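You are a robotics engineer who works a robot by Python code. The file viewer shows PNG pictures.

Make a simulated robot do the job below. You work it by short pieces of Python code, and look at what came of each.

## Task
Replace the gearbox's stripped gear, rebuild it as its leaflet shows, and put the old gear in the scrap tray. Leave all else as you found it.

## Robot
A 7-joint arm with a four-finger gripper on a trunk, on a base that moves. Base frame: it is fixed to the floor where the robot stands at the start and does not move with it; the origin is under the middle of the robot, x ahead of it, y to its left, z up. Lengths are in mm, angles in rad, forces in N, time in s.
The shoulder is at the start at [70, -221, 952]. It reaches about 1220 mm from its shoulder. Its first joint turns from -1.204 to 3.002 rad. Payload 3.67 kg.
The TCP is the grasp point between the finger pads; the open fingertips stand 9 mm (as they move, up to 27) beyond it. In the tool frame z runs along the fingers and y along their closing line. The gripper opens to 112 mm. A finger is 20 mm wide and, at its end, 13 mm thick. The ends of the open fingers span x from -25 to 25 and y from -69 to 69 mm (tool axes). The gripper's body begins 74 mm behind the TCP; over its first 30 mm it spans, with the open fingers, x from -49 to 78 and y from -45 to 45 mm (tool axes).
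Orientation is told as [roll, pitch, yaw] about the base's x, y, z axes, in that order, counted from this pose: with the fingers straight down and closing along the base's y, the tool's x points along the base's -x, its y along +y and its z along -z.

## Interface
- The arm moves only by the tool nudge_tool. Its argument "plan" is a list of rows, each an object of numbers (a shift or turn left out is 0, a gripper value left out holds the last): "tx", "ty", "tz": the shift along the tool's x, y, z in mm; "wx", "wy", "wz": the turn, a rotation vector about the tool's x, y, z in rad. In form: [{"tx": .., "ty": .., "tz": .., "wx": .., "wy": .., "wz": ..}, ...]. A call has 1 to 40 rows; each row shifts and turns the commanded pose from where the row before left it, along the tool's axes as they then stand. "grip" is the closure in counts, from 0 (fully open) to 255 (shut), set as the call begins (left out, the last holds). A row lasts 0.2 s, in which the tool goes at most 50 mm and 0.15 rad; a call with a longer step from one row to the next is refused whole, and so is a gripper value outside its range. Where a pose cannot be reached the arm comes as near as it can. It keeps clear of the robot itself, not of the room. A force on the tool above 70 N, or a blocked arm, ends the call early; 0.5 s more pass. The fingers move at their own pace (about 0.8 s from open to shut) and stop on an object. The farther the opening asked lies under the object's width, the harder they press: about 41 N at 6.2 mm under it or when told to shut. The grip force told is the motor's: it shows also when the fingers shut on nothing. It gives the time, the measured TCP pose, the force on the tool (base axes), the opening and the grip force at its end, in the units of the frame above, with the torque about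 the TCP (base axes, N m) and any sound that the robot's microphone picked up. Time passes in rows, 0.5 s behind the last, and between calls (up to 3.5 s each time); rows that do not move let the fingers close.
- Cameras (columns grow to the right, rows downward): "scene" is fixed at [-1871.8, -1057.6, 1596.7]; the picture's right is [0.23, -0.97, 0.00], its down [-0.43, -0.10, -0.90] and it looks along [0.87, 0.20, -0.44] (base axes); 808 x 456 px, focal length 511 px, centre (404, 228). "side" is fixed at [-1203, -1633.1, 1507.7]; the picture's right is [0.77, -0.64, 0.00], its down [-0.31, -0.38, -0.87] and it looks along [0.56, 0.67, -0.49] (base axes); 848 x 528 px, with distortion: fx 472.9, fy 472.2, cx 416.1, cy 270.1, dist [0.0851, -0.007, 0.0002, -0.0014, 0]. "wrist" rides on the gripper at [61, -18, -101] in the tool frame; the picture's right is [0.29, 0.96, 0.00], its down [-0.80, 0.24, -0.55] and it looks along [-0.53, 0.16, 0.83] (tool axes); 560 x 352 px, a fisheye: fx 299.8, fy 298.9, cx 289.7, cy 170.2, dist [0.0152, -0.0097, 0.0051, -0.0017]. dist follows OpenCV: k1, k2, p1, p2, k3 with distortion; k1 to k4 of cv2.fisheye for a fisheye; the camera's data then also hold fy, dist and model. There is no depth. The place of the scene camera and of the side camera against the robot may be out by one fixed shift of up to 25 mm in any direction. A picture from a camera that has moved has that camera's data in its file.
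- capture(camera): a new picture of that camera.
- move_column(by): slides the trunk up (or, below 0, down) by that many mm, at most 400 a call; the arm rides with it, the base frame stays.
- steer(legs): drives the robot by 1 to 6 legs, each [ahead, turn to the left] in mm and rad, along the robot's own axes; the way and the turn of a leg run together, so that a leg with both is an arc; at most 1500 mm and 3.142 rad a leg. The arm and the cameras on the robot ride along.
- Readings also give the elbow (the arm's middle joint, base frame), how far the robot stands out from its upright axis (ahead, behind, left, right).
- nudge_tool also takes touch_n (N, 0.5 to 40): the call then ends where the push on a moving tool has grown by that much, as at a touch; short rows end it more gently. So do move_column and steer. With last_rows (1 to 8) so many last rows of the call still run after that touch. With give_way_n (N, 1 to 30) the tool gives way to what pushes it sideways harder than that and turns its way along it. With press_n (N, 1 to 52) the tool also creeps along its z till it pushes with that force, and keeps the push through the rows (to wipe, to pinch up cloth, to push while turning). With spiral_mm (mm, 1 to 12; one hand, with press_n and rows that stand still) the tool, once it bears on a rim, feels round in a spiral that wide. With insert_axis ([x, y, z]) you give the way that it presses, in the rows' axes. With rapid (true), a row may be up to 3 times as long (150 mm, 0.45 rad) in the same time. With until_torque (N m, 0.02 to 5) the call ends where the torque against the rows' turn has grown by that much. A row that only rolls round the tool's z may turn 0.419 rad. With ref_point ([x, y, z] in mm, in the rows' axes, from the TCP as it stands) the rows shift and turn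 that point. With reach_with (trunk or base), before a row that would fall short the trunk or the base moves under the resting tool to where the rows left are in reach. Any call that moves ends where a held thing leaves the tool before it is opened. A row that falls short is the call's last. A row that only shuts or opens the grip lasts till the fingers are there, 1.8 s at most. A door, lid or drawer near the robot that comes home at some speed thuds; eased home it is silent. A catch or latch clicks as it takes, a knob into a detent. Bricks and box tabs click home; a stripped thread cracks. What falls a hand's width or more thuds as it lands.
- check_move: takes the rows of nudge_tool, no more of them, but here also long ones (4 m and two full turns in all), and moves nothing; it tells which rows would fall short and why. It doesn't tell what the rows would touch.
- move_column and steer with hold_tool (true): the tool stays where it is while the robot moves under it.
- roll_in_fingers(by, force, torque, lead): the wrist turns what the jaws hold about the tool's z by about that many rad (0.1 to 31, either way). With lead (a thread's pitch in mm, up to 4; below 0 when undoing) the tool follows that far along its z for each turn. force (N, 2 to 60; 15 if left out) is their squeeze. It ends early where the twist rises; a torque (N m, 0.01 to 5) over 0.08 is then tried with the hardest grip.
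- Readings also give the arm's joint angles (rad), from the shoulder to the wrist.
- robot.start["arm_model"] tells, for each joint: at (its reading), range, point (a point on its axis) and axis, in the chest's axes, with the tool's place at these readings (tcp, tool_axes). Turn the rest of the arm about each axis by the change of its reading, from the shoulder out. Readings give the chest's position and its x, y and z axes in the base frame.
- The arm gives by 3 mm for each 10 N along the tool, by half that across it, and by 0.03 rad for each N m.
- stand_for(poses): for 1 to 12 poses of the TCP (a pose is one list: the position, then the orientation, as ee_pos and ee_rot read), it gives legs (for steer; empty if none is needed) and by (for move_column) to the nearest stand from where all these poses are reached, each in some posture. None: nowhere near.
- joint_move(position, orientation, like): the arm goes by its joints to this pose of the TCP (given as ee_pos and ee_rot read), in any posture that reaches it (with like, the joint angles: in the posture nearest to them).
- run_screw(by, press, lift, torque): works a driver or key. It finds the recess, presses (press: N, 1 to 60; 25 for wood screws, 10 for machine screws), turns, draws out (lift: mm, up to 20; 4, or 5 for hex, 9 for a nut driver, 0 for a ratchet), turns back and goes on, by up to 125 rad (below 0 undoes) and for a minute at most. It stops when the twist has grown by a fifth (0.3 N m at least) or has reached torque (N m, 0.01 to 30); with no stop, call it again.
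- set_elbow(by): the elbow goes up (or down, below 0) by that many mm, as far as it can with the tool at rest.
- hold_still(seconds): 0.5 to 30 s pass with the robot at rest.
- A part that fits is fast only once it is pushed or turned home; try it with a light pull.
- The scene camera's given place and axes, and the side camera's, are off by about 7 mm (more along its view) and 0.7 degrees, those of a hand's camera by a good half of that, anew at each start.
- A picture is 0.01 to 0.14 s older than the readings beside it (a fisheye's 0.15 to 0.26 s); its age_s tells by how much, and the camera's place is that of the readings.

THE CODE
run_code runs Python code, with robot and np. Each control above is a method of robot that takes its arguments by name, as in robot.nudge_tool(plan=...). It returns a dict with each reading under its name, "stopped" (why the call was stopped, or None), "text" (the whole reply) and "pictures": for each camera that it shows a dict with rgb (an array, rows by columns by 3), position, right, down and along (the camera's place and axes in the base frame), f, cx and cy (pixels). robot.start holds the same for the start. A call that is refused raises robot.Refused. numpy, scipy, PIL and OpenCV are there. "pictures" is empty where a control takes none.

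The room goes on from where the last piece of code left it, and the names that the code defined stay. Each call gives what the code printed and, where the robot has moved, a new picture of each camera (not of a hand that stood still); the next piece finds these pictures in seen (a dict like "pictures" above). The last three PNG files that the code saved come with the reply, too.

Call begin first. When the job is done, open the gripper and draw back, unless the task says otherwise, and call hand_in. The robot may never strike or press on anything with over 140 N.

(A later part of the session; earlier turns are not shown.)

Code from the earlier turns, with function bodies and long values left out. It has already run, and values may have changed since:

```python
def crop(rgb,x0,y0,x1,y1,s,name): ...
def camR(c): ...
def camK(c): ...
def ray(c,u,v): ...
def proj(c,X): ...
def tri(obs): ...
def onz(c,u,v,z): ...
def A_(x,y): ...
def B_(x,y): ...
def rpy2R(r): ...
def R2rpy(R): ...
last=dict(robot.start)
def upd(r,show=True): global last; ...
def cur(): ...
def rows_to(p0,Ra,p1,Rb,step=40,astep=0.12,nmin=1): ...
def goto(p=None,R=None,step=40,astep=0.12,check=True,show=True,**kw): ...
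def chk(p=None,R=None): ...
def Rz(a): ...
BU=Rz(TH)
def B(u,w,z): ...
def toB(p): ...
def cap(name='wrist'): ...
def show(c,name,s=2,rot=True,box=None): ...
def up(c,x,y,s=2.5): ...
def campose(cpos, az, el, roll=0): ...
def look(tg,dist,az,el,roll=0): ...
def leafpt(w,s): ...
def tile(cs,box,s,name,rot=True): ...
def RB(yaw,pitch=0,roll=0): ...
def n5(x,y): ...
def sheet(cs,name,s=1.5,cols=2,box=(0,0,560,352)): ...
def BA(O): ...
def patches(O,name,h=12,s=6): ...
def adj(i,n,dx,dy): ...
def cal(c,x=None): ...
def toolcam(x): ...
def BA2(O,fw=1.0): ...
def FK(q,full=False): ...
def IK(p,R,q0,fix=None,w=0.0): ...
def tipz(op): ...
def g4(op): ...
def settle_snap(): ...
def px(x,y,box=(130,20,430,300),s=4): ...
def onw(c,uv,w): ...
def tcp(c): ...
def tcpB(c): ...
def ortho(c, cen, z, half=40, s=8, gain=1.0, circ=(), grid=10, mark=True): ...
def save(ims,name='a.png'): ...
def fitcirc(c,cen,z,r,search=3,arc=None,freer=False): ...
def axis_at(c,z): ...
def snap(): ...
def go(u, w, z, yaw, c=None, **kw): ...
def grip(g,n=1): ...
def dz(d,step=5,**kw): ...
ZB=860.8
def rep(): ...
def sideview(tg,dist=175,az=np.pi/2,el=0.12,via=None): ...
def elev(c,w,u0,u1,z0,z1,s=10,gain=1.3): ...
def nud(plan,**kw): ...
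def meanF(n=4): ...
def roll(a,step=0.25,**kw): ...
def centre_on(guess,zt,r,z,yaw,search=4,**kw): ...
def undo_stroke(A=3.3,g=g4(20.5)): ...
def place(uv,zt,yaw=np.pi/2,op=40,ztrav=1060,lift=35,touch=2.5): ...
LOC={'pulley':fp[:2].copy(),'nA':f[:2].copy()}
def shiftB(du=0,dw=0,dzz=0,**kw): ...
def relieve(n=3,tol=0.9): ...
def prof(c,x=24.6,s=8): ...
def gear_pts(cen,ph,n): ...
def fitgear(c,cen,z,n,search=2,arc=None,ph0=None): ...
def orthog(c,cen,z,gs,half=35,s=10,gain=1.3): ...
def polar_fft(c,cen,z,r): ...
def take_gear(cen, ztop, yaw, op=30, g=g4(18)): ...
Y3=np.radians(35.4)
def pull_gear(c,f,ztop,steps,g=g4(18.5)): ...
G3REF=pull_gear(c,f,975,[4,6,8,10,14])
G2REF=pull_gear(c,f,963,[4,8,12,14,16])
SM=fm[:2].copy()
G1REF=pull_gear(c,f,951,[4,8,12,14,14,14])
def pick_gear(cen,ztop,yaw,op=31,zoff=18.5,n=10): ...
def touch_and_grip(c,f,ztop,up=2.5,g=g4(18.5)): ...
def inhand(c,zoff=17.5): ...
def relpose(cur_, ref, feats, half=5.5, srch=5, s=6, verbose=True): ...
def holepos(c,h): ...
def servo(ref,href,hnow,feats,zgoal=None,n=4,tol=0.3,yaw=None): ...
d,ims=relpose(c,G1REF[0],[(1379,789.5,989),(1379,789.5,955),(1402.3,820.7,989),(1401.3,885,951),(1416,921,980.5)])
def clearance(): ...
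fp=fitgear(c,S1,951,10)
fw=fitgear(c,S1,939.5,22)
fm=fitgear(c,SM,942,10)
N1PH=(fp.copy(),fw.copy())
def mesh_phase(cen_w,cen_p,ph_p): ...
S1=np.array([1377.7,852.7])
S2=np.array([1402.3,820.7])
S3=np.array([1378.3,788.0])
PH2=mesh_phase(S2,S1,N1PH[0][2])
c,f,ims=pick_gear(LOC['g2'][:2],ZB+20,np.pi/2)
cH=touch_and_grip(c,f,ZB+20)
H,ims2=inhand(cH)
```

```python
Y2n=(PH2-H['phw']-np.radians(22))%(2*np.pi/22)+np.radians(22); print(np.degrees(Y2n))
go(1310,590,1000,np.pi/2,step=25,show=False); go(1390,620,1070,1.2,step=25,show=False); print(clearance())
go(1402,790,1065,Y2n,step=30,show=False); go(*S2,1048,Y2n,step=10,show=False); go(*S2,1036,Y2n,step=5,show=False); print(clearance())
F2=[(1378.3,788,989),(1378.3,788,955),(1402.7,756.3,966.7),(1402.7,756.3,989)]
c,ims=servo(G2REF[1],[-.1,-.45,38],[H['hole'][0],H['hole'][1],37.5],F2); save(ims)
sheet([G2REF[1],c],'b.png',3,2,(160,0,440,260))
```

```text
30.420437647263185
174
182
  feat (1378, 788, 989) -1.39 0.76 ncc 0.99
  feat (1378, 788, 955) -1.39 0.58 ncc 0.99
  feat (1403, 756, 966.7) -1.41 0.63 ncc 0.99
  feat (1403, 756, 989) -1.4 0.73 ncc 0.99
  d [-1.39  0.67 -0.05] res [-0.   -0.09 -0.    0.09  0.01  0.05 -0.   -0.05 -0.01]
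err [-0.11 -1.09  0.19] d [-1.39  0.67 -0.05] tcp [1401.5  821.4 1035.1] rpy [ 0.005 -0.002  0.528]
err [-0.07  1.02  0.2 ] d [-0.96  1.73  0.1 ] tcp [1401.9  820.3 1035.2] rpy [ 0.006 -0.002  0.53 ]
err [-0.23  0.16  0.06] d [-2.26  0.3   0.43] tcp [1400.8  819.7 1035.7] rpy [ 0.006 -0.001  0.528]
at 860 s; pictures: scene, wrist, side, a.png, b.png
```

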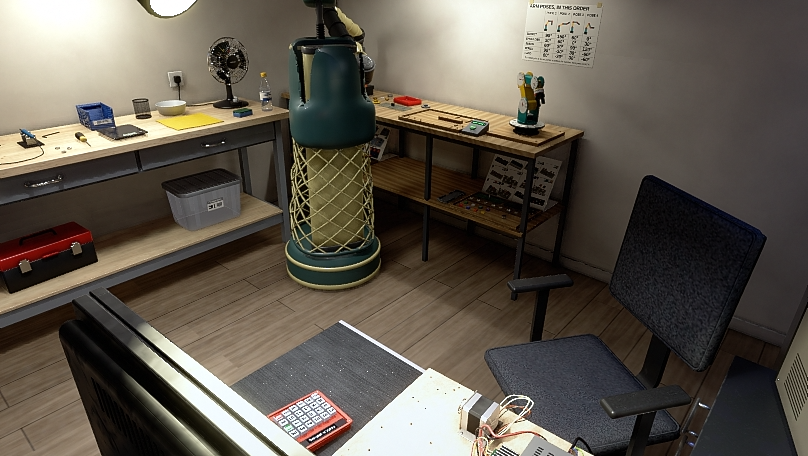

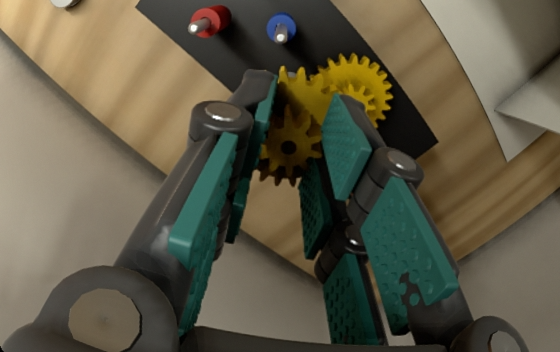

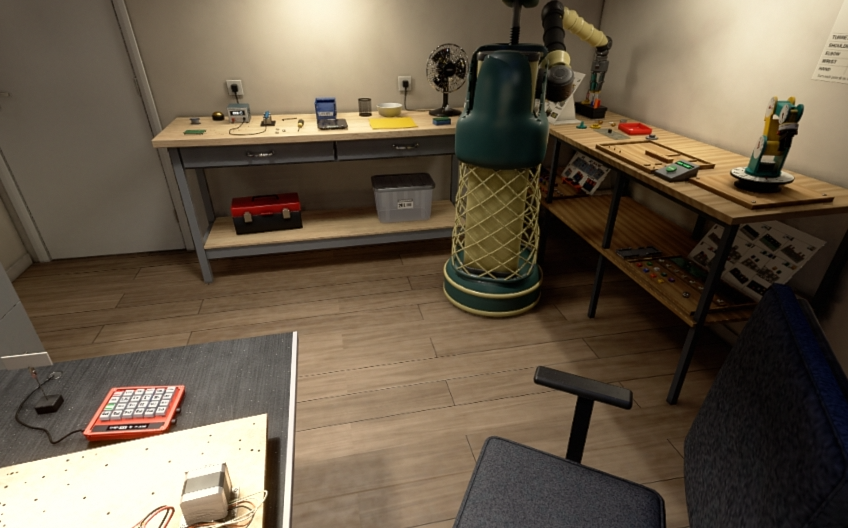

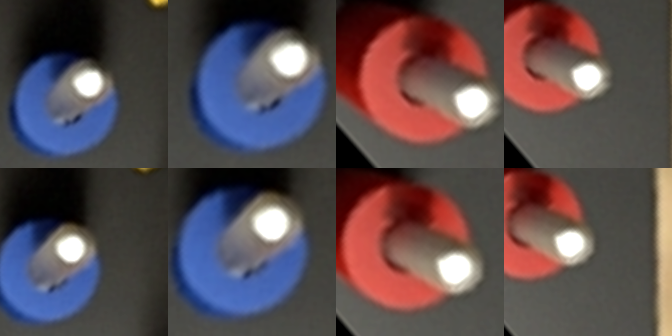

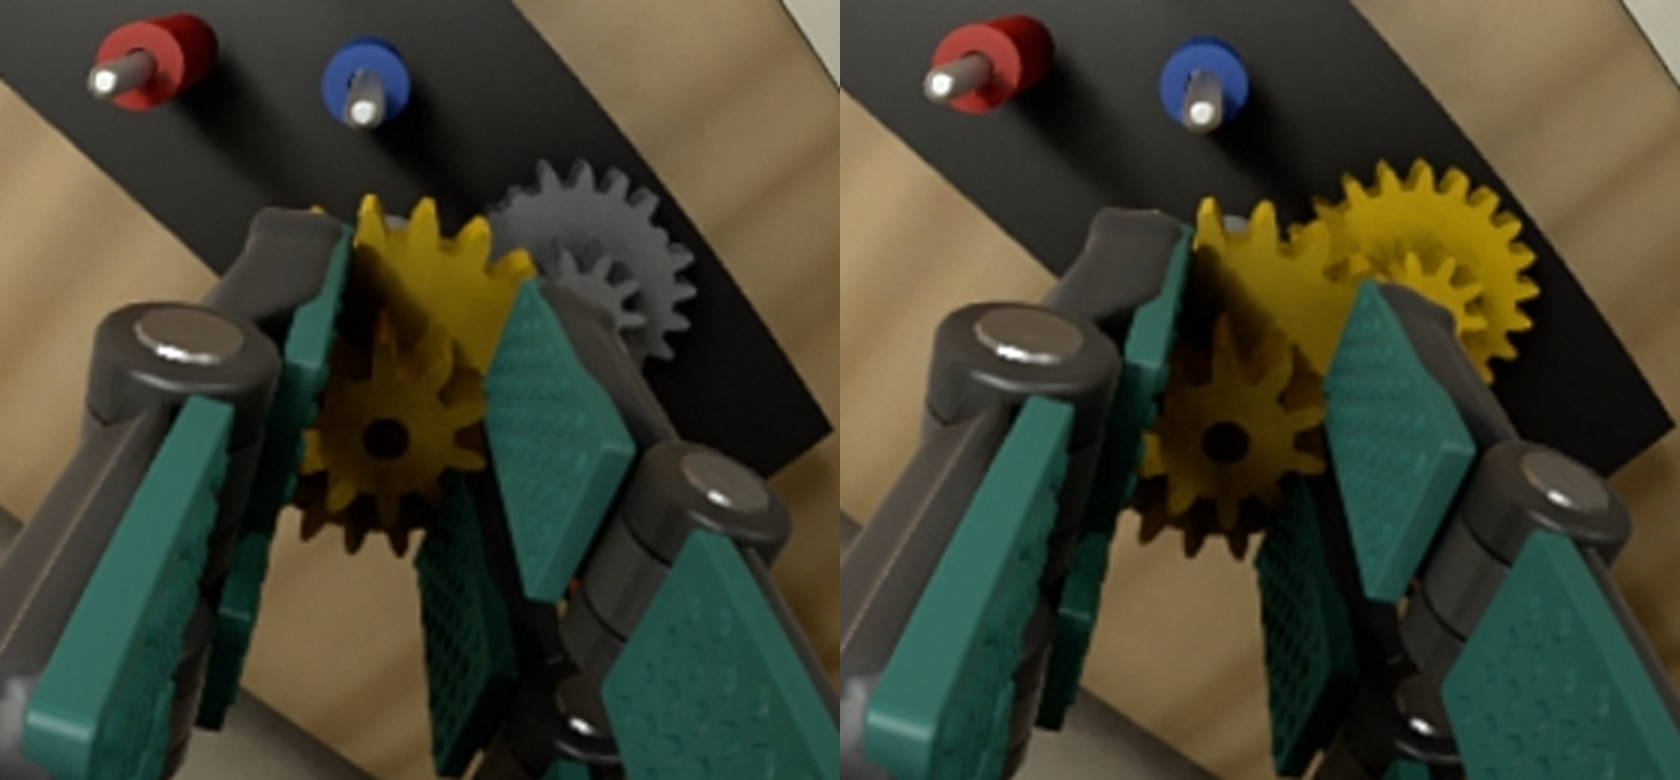

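```python
def lower(steps,last_step):
    for d in steps:
        dz(-d,1 if d==steps[0] else 1.5,touch_n=2.5)
        if last['stopped']: return snap()
        relieve(2)
    dz(-last_step,1,touch_n=2.5); return snap()
c=lower([15,14,14],17); print(tcpB(c), tcpB(G2REF[0]))
sheet([G2REF[0],c],'a.png',3,2,(160,0,440,300))
```

```text
B [1401.9  818.9 1021.4] rpy [ 0.007 -0.002  0.528] F [ 0.4 -0.8  0. ] M [0.02 0.   0.  ] op 23.9 ff 31.7 elb 1422 
relieve 0 [-0.1 -0.1  0.1]
B [1403.2  820.6 1007.5] rpy [ 0.007 -0.002  0.528] F [-1.1  0.3  0.5] M [0.04 0.01 0.01] op 23.9 ff 31.7 elb 1410 
relieve 0 [-0.5 -0.3 -0.5]
B [1403.3  821.7  992.6] rpy [ 0.007 -0.001  0.528] F [-0.7  0.2  0.4] M [0.01 0.03 0.  ] op 23.9 ff 31.6 elb 1408 
relieve 1 [-0.4  0.  -0. ]
B [1401.7  821.3  983.2] rpy [ 0.007 -0.001  0.528] F [-1.7 -1.1 -0.5] M [-0.03  0.06  0.02] op 23.9 ff 31.3 elb 1404 ['stopped in row 11: the force on the tool changed by as much as was asked']
[1403.328  821.867  982.407] [1402.498  821.211  981.385]
at 876 s; pictures: scene, wrist, side, a.png
```

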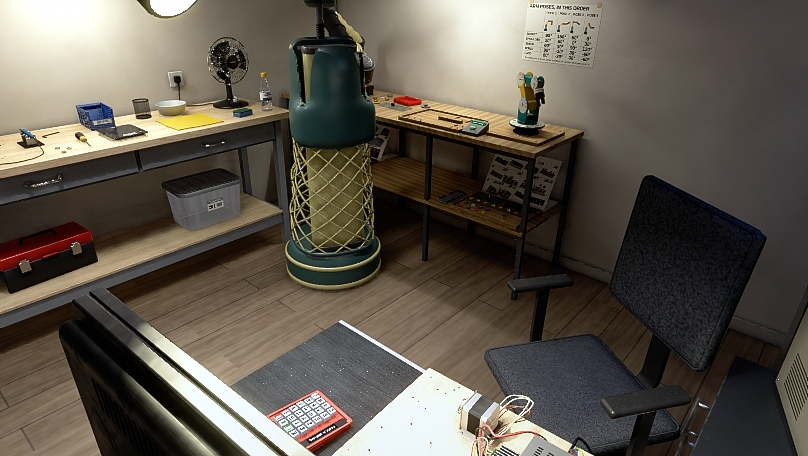

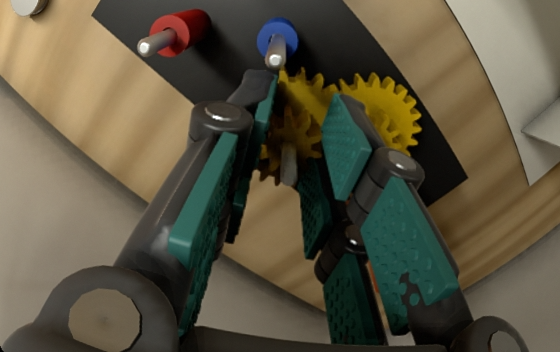

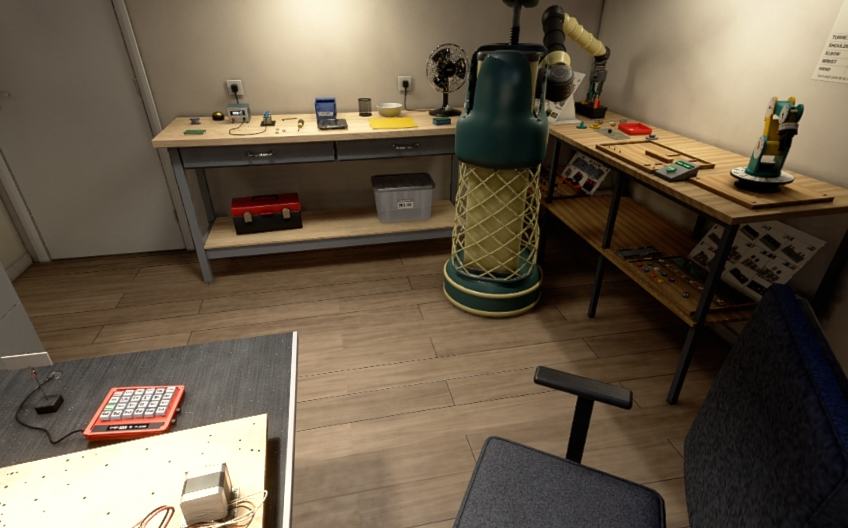

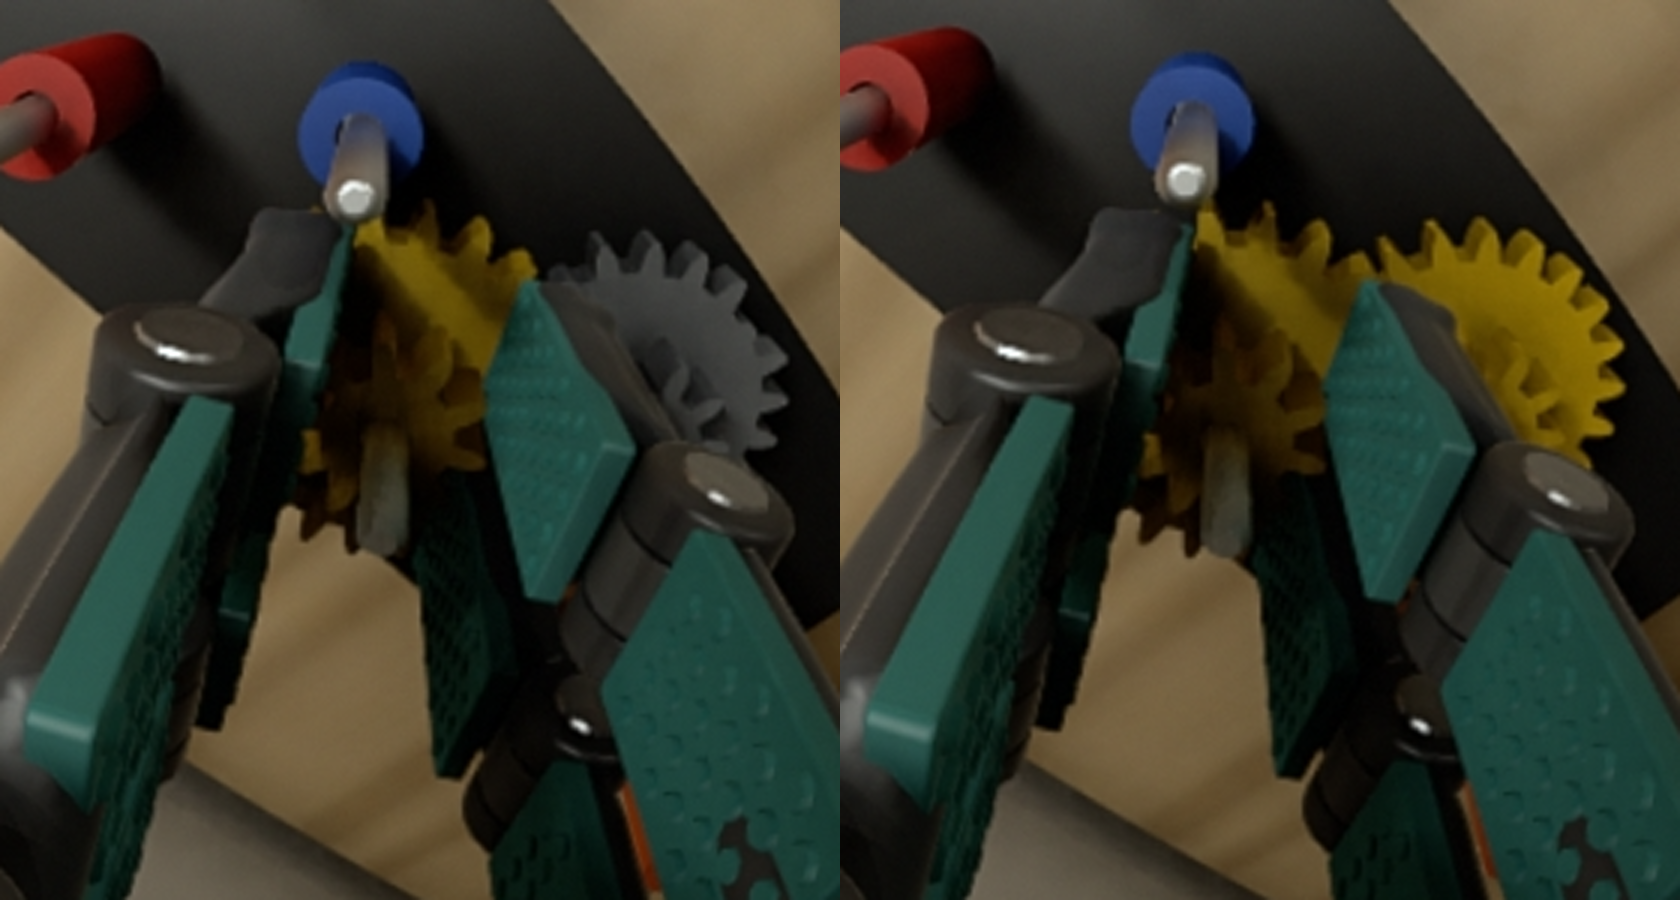

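```python
relieve(); dz(-3,0.5,touch_n=2.5); c=snap(); print(tcpB(c))
nud([{}]*2,grip=g4(28.5)); dz(15,2,touch_n=3); dz(40,8,touch_n=4)
go(1395,820,1040,np.pi/2,grip=0,show=False); go(1395,820,1025,np.pi/2,show=False); c=snap(); cM3=c
fp=fitgear(c,S2,963,10); fw=fitgear(c,S2,951,22); print(fp[:2],np.degrees(fp[2]),fw[:2],np.degrees(fw[2])); N2PH=(fp.copy(),fw.copy())
save([orthog(c,S2+[-8,8],963,[(fp,10)],42,10,1.2),orthog(c,S2+[-8,8],951,[(fw,22)],42,10,1.2)])
PH3=mesh_phase(S3,S2,fp[2]); print(np.degrees(PH3))
```

```text
relieve 2 [-2.3 -1.2 -0.8]
B [1400.6  819.8  981.1] rpy [ 0.007 -0.002  0.529] F [-0.7 -1.   1.1] M [-0.02 -0.    0.01] op 23.9 ff 31.7 elb 1405 
[1400.576  819.793  981.743]
B [1401.9  820.6  996.2] rpy [ 0.007 -0.002  0.537] F [-0.1  0.2  0.1] M [ 0.02  0.   -0.01] op 28.0 ff 0.0 elb 1409 
B [1400.6  817.9 1036.6] rpy [ 0.007 -0.002  0.536] F [-0.7 -0.2  0.1] M [-0.04 -0.01 -0.01] op 28.0 ff 0.1 elb 1426 
[1401.934  821.349] 12.527002448939225 [1402.082  821.534] 2.4887543792475535
15.17627982020293
at 892 s; pictures: scene, wrist, side, a.png
```

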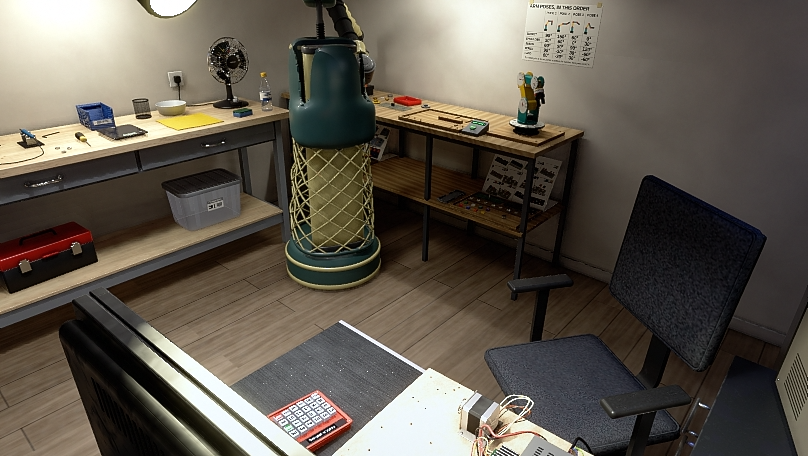

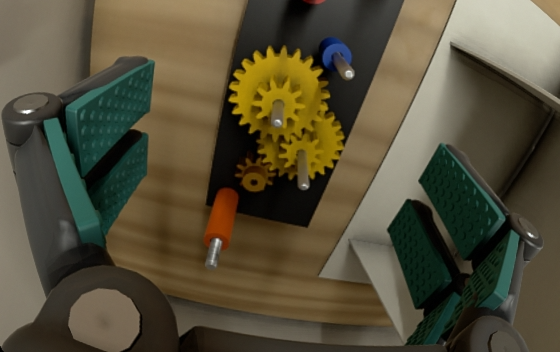

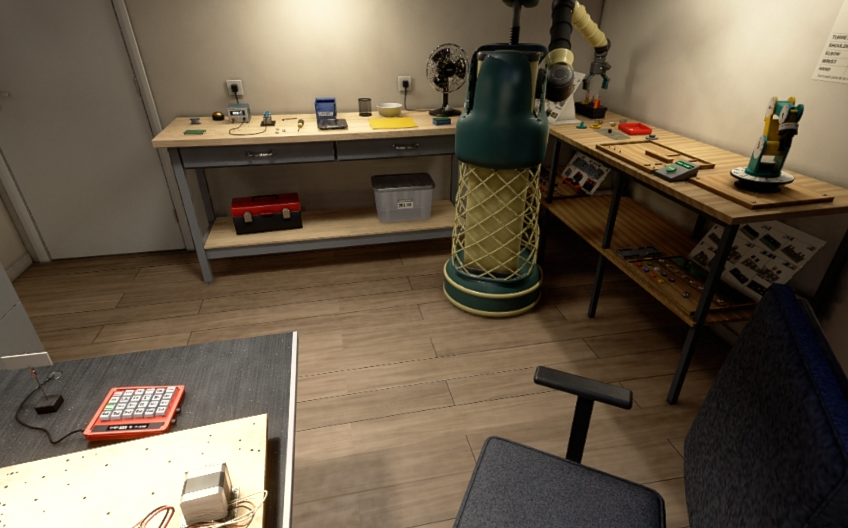

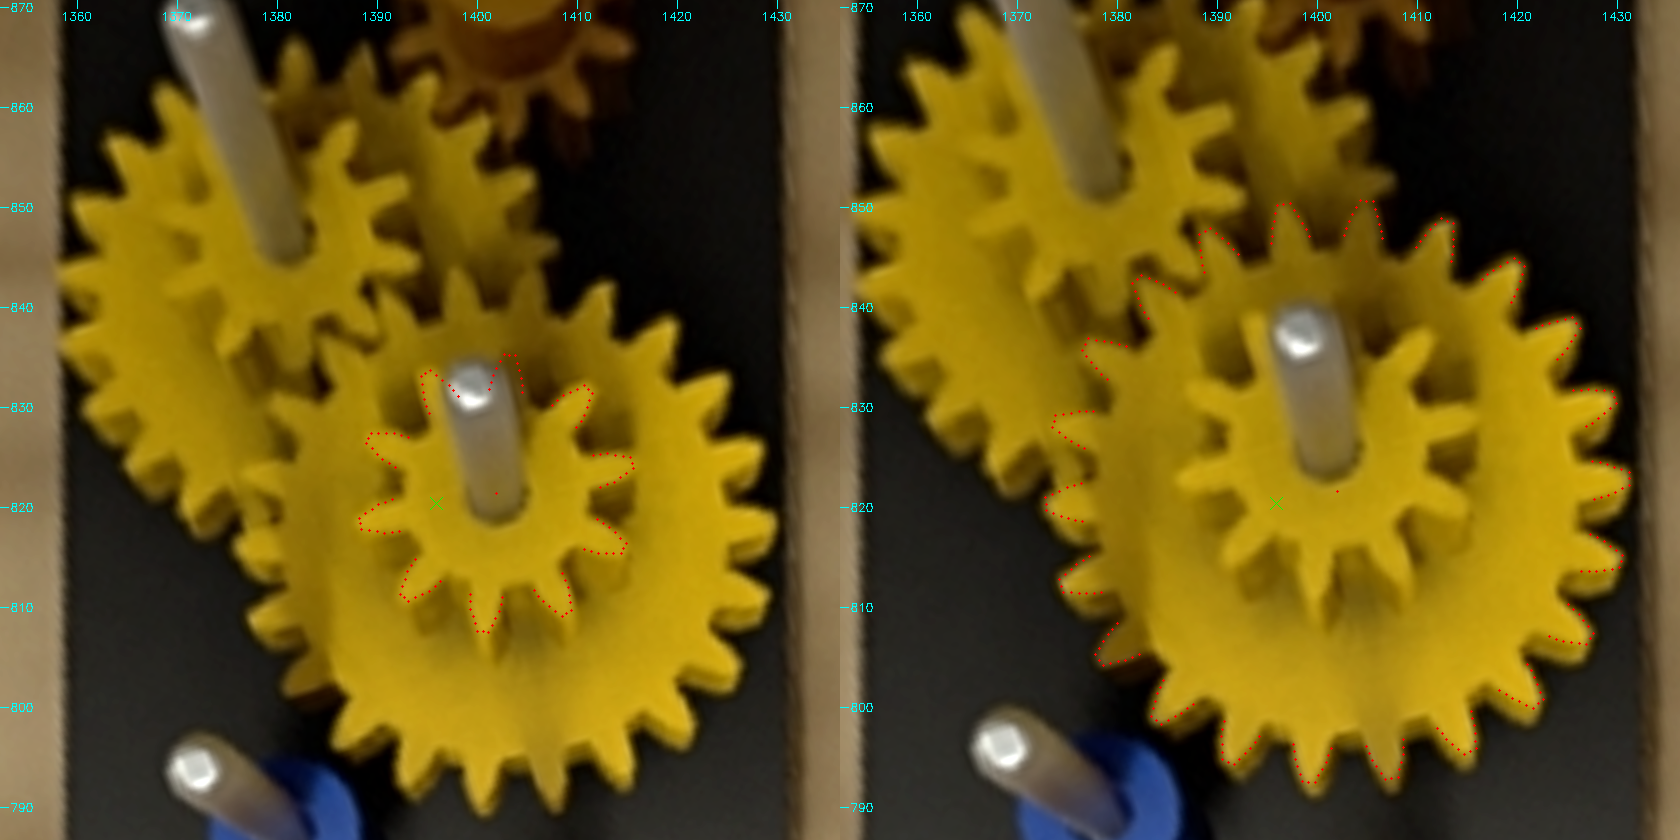

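```python
go(1395,800,1070,np.pi/2,show=False); go(1370,580,1060,np.pi/2,show=False)
go(*LOC['g3'][:2],1000,np.pi/2,step=25,show=False); print(clearance())
c,f,ims=pick_gear(LOC['g3'][:2],ZB+20,np.pi/2)
cH=touch_and_grip(c,f,ZB+20); H,ims2=inhand(cH); save(ims[1:]+ims2)
Y3n=(PH3-H['phw']-np.radians(29))%(2*np.pi/22)+np.radians(29); print(np.degrees(Y3n))
```

```text
136
fit [1275.337  530.685] 0.5703422845837166 [1276.369  529.601  931.7  ]
B [1275.3  529.9  898.4] rpy [0.001 0.002 1.57 ] F [ 0.4  0.6 -0.5] M [-0.02 -0.01 -0.02] op 31.0 ff 0.0 elb 1547 
fit [1276.459  529.507] 0.5184142029306386 [1276.396  529.948  898.093] [1276.399  529.903  880.8  ]
B [1275.5  529.5  894.8] rpy [0.001 0.002 1.57 ] F [0.2 0.8 0.9] M [-0.04 -0.02  0.  ] op 31.0 ff 0.0 elb 1546 ['stopped in row 6: the force on the tool changed by as much as was asked']
touch [1275.03   530.475  894.791]
B [1276.1  530.2  896.9] rpy [0.001 0.002 1.57 ] F [ 0.4 -0.9  0.5] M [-0.02 -0.    0.05] op 31.0 ff 0.0 elb 1543 
offset [0.536 0.408] 880.6298962849149 0.5769923273598677
B [1275.8  530.4  897.4] rpy [0.002 0.001 1.578] F [-0.6 -0.9  3. ] M [ 0.06 -0.    0.02] op 24.3 ff 31.7 elb 1550 ['mean force: [-0.16, -0.1, 0.6]']
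B [1275.9  529.7  901.8] rpy [0.002 0.001 1.578] F [-0.4 -0.7 -0.1] M [-0.02 -0.02  0.02] op 24.3 ff 31.1 elb 1548 
B [1276.6  531.6  937.8] rpy [0.004 0.001 1.578] F [ 0.1 -0.4  0.2] M [-0.02 -0.    0.01] op 24.3 ff 30.7 elb 1568 
in hand: pinion [-0.2  -0.53 17.5 ] hole [-0.18 -0.53 17.5 ] wheel [-0.52 -0.51 29.5 ] ph-yaw 18.158101158552086 8.394943313416398
39.508609234059264
at 911 s; pictures: scene, wrist, side, a.png
```

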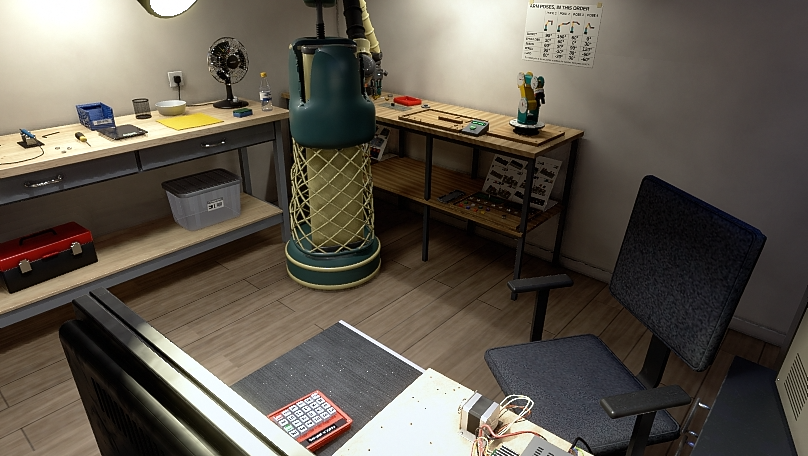

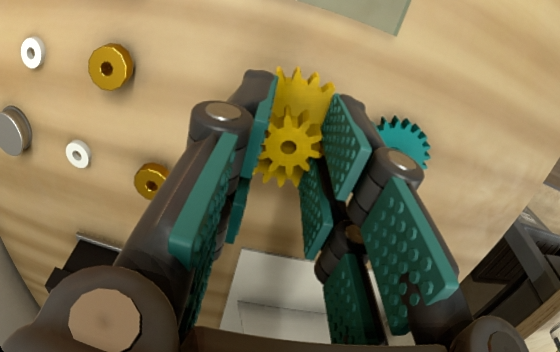

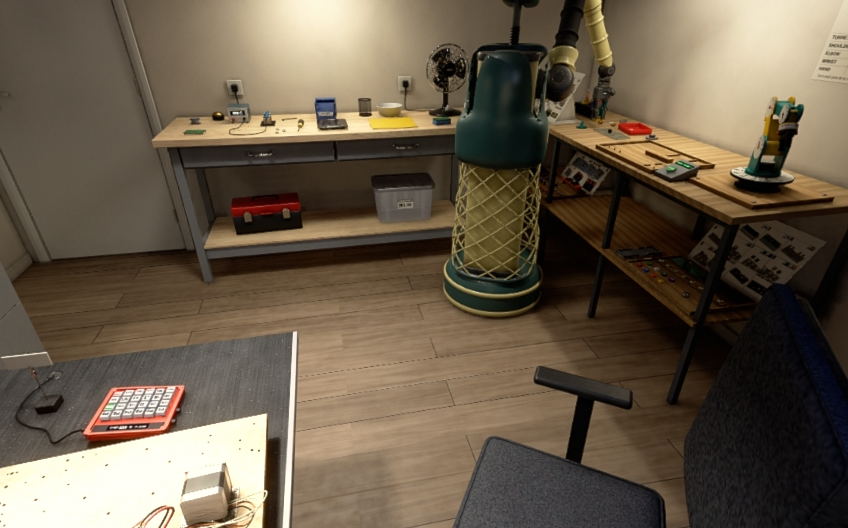

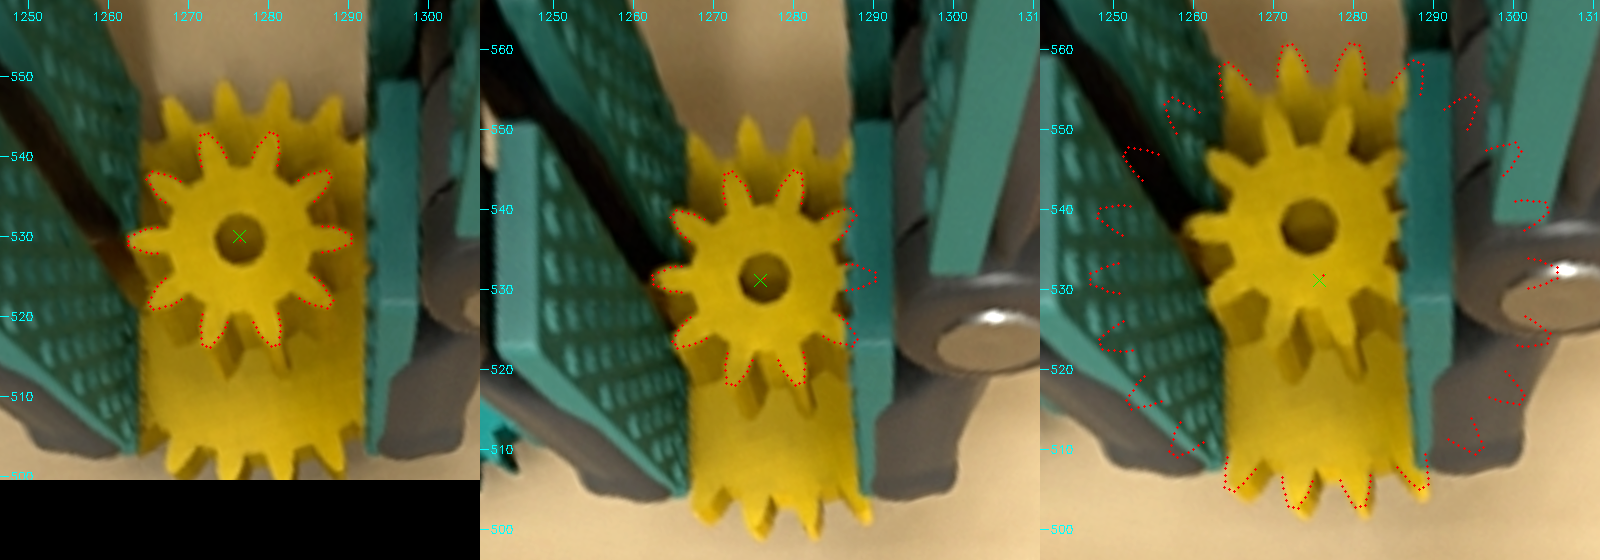

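```python
H3r,_=inhand(G3REF[1],16.5)
go(1310,560,1010,np.pi/2,step=25,show=False); go(1380,620,1070,1.2,step=25,show=False)
go(1378,770,1065,Y3,step=30,show=False); go(1377.5,787.5,1046,Y3,step=10,show=False); go(1377.5,787.5,1035,Y3,step=5,show=False); print(clearance())
F3=[(1401.5,755.5,966.7),(1434.5,706.5,930.5),(1362,726,930.5)]
c,ims=servo(G3REF[1],[H3r['hole'][0],H3r['hole'][1],36.5],[H['hole'][0],H['hole'][1],37.5],F3); save(ims)
sheet([G3REF[1],c],'b.png',3,2,(130,0,410,260))
```

```text
in hand: pinion [-0.57 -0.55 16.5 ] hole [-0.62 -0.58 16.5 ] wheel [ 0.8  -1.09 28.5 ] ph-yaw 18.089246643219045 9.364617709887511
158
  feat (1402, 756, 966.7) 0.35 -0.17 ncc 0.99
  feat (1434, 706, 930.5) 0.32 -0.32 ncc 1.0
  feat (1362, 726, 930.5) -0.48 -0.15 ncc 0.99
  d [-0.34 -0.15  1.27] res [-0.21  0.14 -0.06 -0.05  0.27 -0.09  0.25]
err [-1.3   1.36  1.08] d [-0.34 -0.15  1.27] tcp [1378.3  787.2 1036. ] rpy [-0.001  0.004  0.617]
err [ 0.85 -0.48  0.82] d [-0.77 -1.18 -0.  ] tcp [1375.8  788.  1035. ] rpy [-0.001  0.004  0.618]
err [-0.45  1.08  1.37] d [-1.44  0.5   1.53] tcp [1376.4  788.  1035.9] rpy [0.001 0.002 0.617]
err [0.57 0.1  1.89] d [-1.32 -0.11 -0.45] tcp [1375.5  788.4 1033.5] rpy [0.    0.003 0.619]
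at 925 s; pictures: scene, wrist, side, a.png, b.png
```

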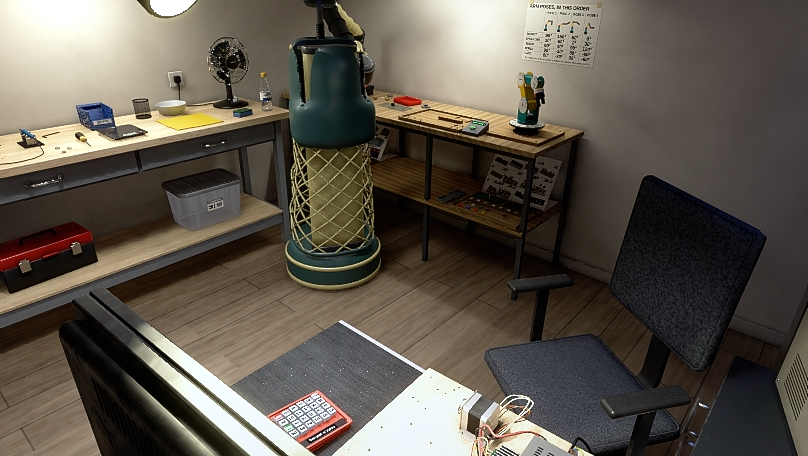

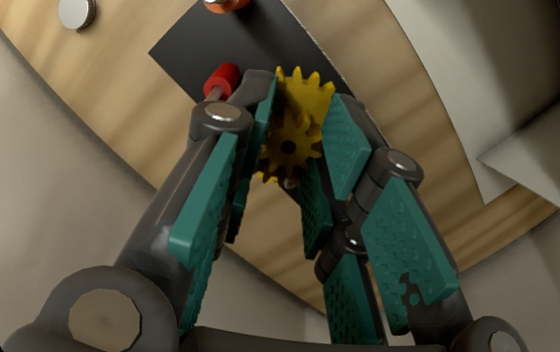

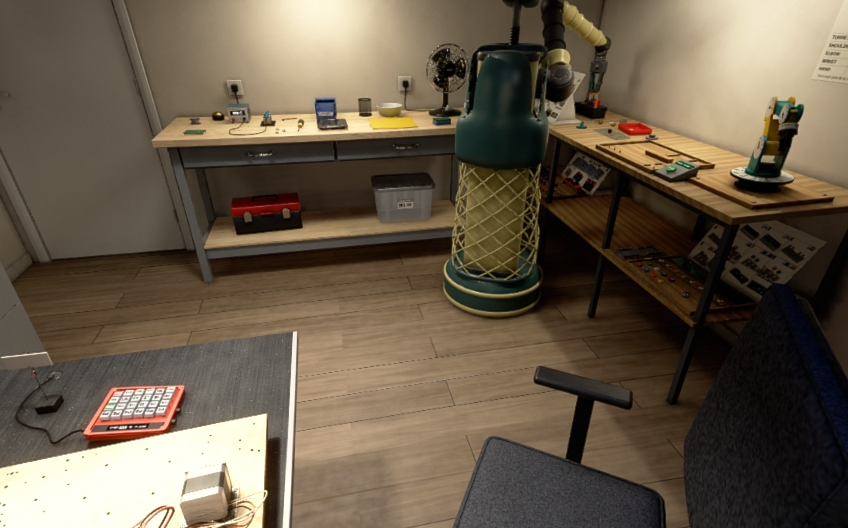

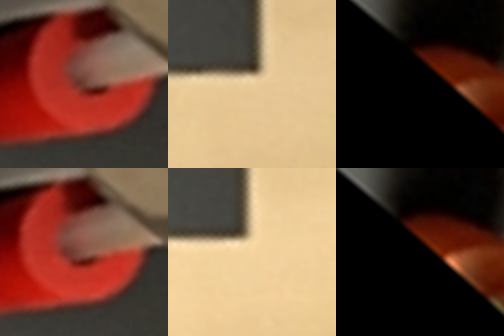

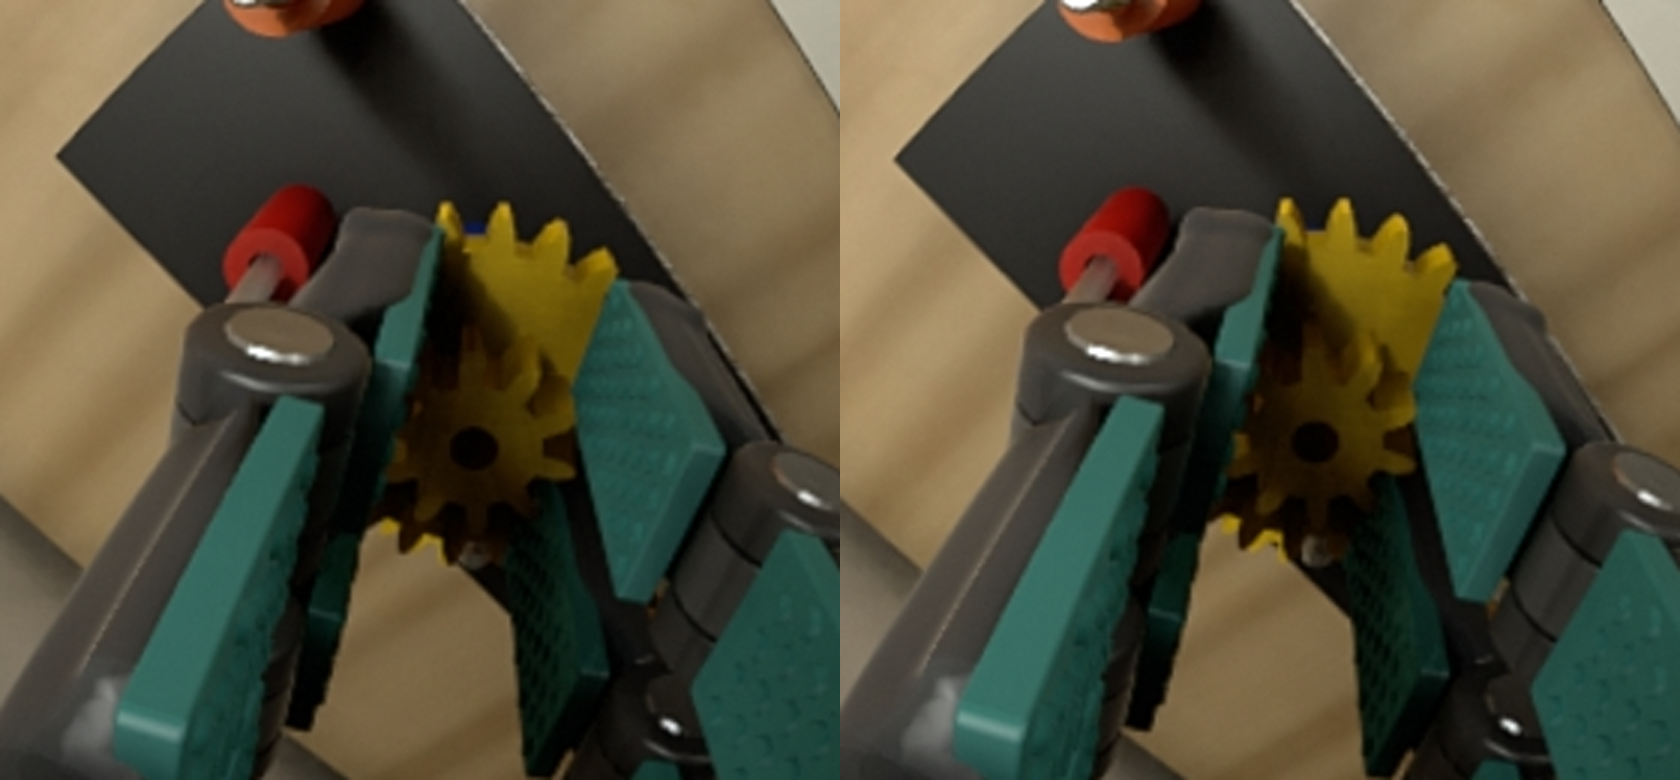

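```python
dz(-16,1,touch_n=2.5); c=snap(); print(tcpB(c))
if tcpB(c)[2]<1021:
    yaw=R2rpy(BU.T@tcp(c)[1])[2]; nud([{'wz':-(Y3n-yaw)}]); relieve()
    c=lower([10],22); print(tcpB(c),tcpB(G3REF[0]))
sheet([G3REF[0],c],'a.png',3,2,(160,0,440,300))
```

```text
B [1376.9  787.9 1019.6] rpy [0.003 0.004 0.616] F [ 0.1 -0.  -0.5] M [0.01 0.03 0.  ] op 24.3 ff 31.1 elb 1452 
[1377.133  788.15  1021.228]
at 930 s; pictures: scene, wrist, side, a.png
```

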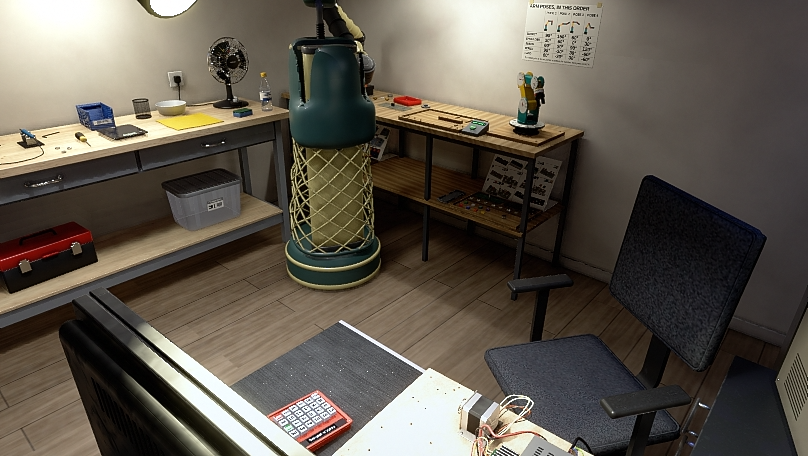

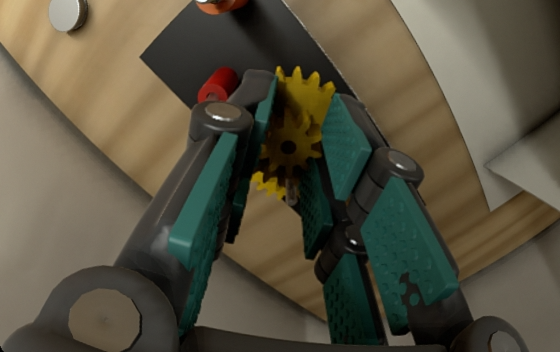

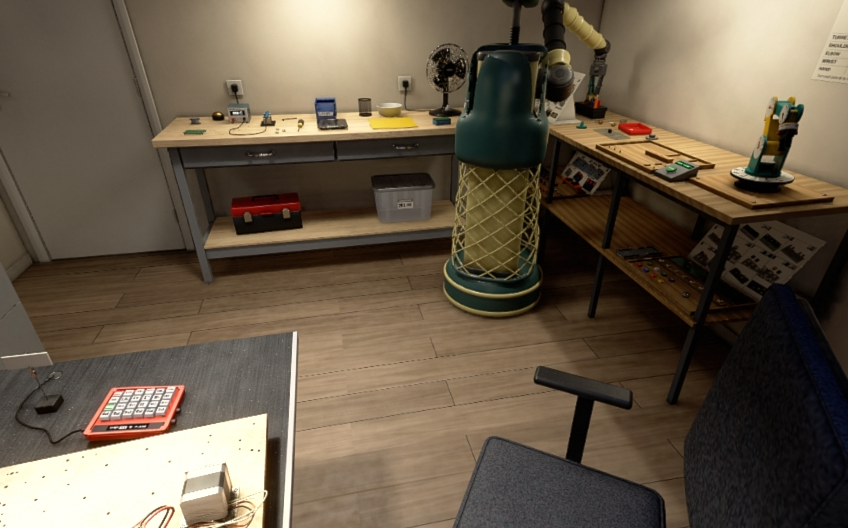

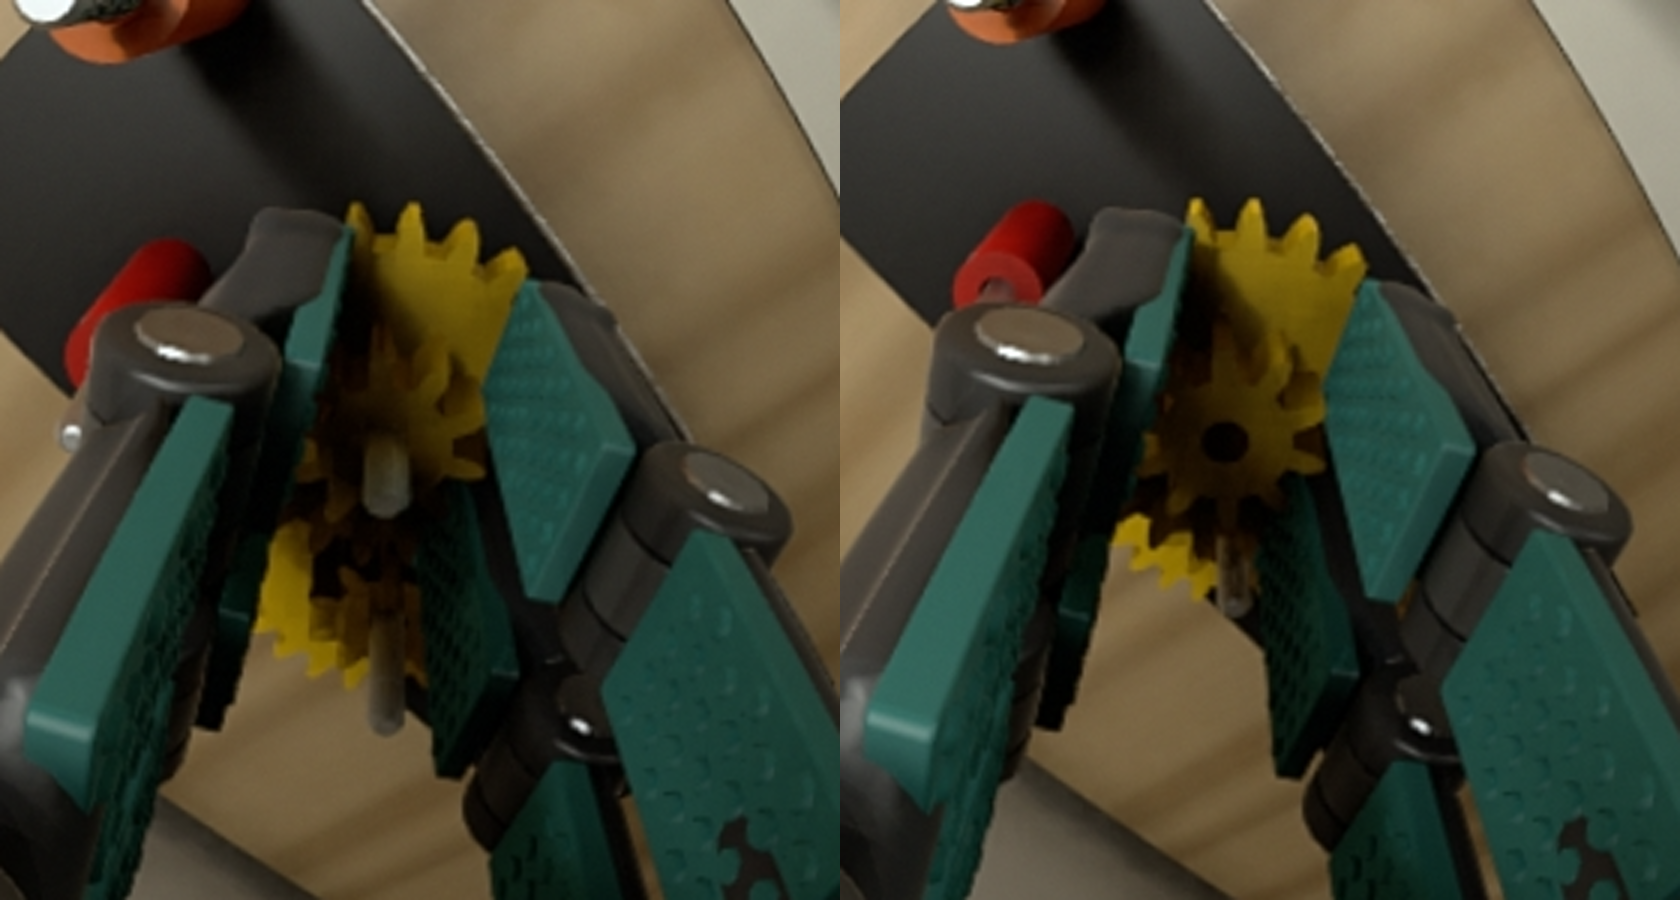

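```python
dz(-6,1,touch_n=2.5)
yaw=R2rpy(BU.T@tcp(c)[1])[2]; nud([{'wz':-(Y3n-yaw)}]); relieve()
c=lower([10],17); print(tcpB(c),tcpB(G3REF[0]))
sheet([G3REF[0],c],'a.png',3,2,(160,0,440,300))
```

```text
B [1376.5  787.3 1014.2] rpy [0.003 0.004 0.616] F [ 0.1  0.5 -0.8] M [-0.01  0.03 -0.02] op 24.3 ff 31.4 elb 1451 
relieve 0 [-0.   0.1 -0.1]
B [1376.5  788.1 1004.2] rpy [0.009 0.003 0.693] F [ 0.1  0.2 -0.2] M [-0.   -0.01  0.02] op 24.3 ff 31.6 elb 1451 
relieve 0 [ 0.2 -0.  -0. ]
B [1376.4  789.   992.5] rpy [0.009 0.005 0.693] F [ 0.6 -1.1  1.8] M [-0.02 -0.    0.05] op 24.3 ff 31.7 elb 1443 ['stopped in row 14: the force on the tool changed by as much as was asked']
[1376.443  788.322  992.75 ] [1376.302  787.017  991.219]
at 940 s; pictures: scene, wrist, side, a.png
```

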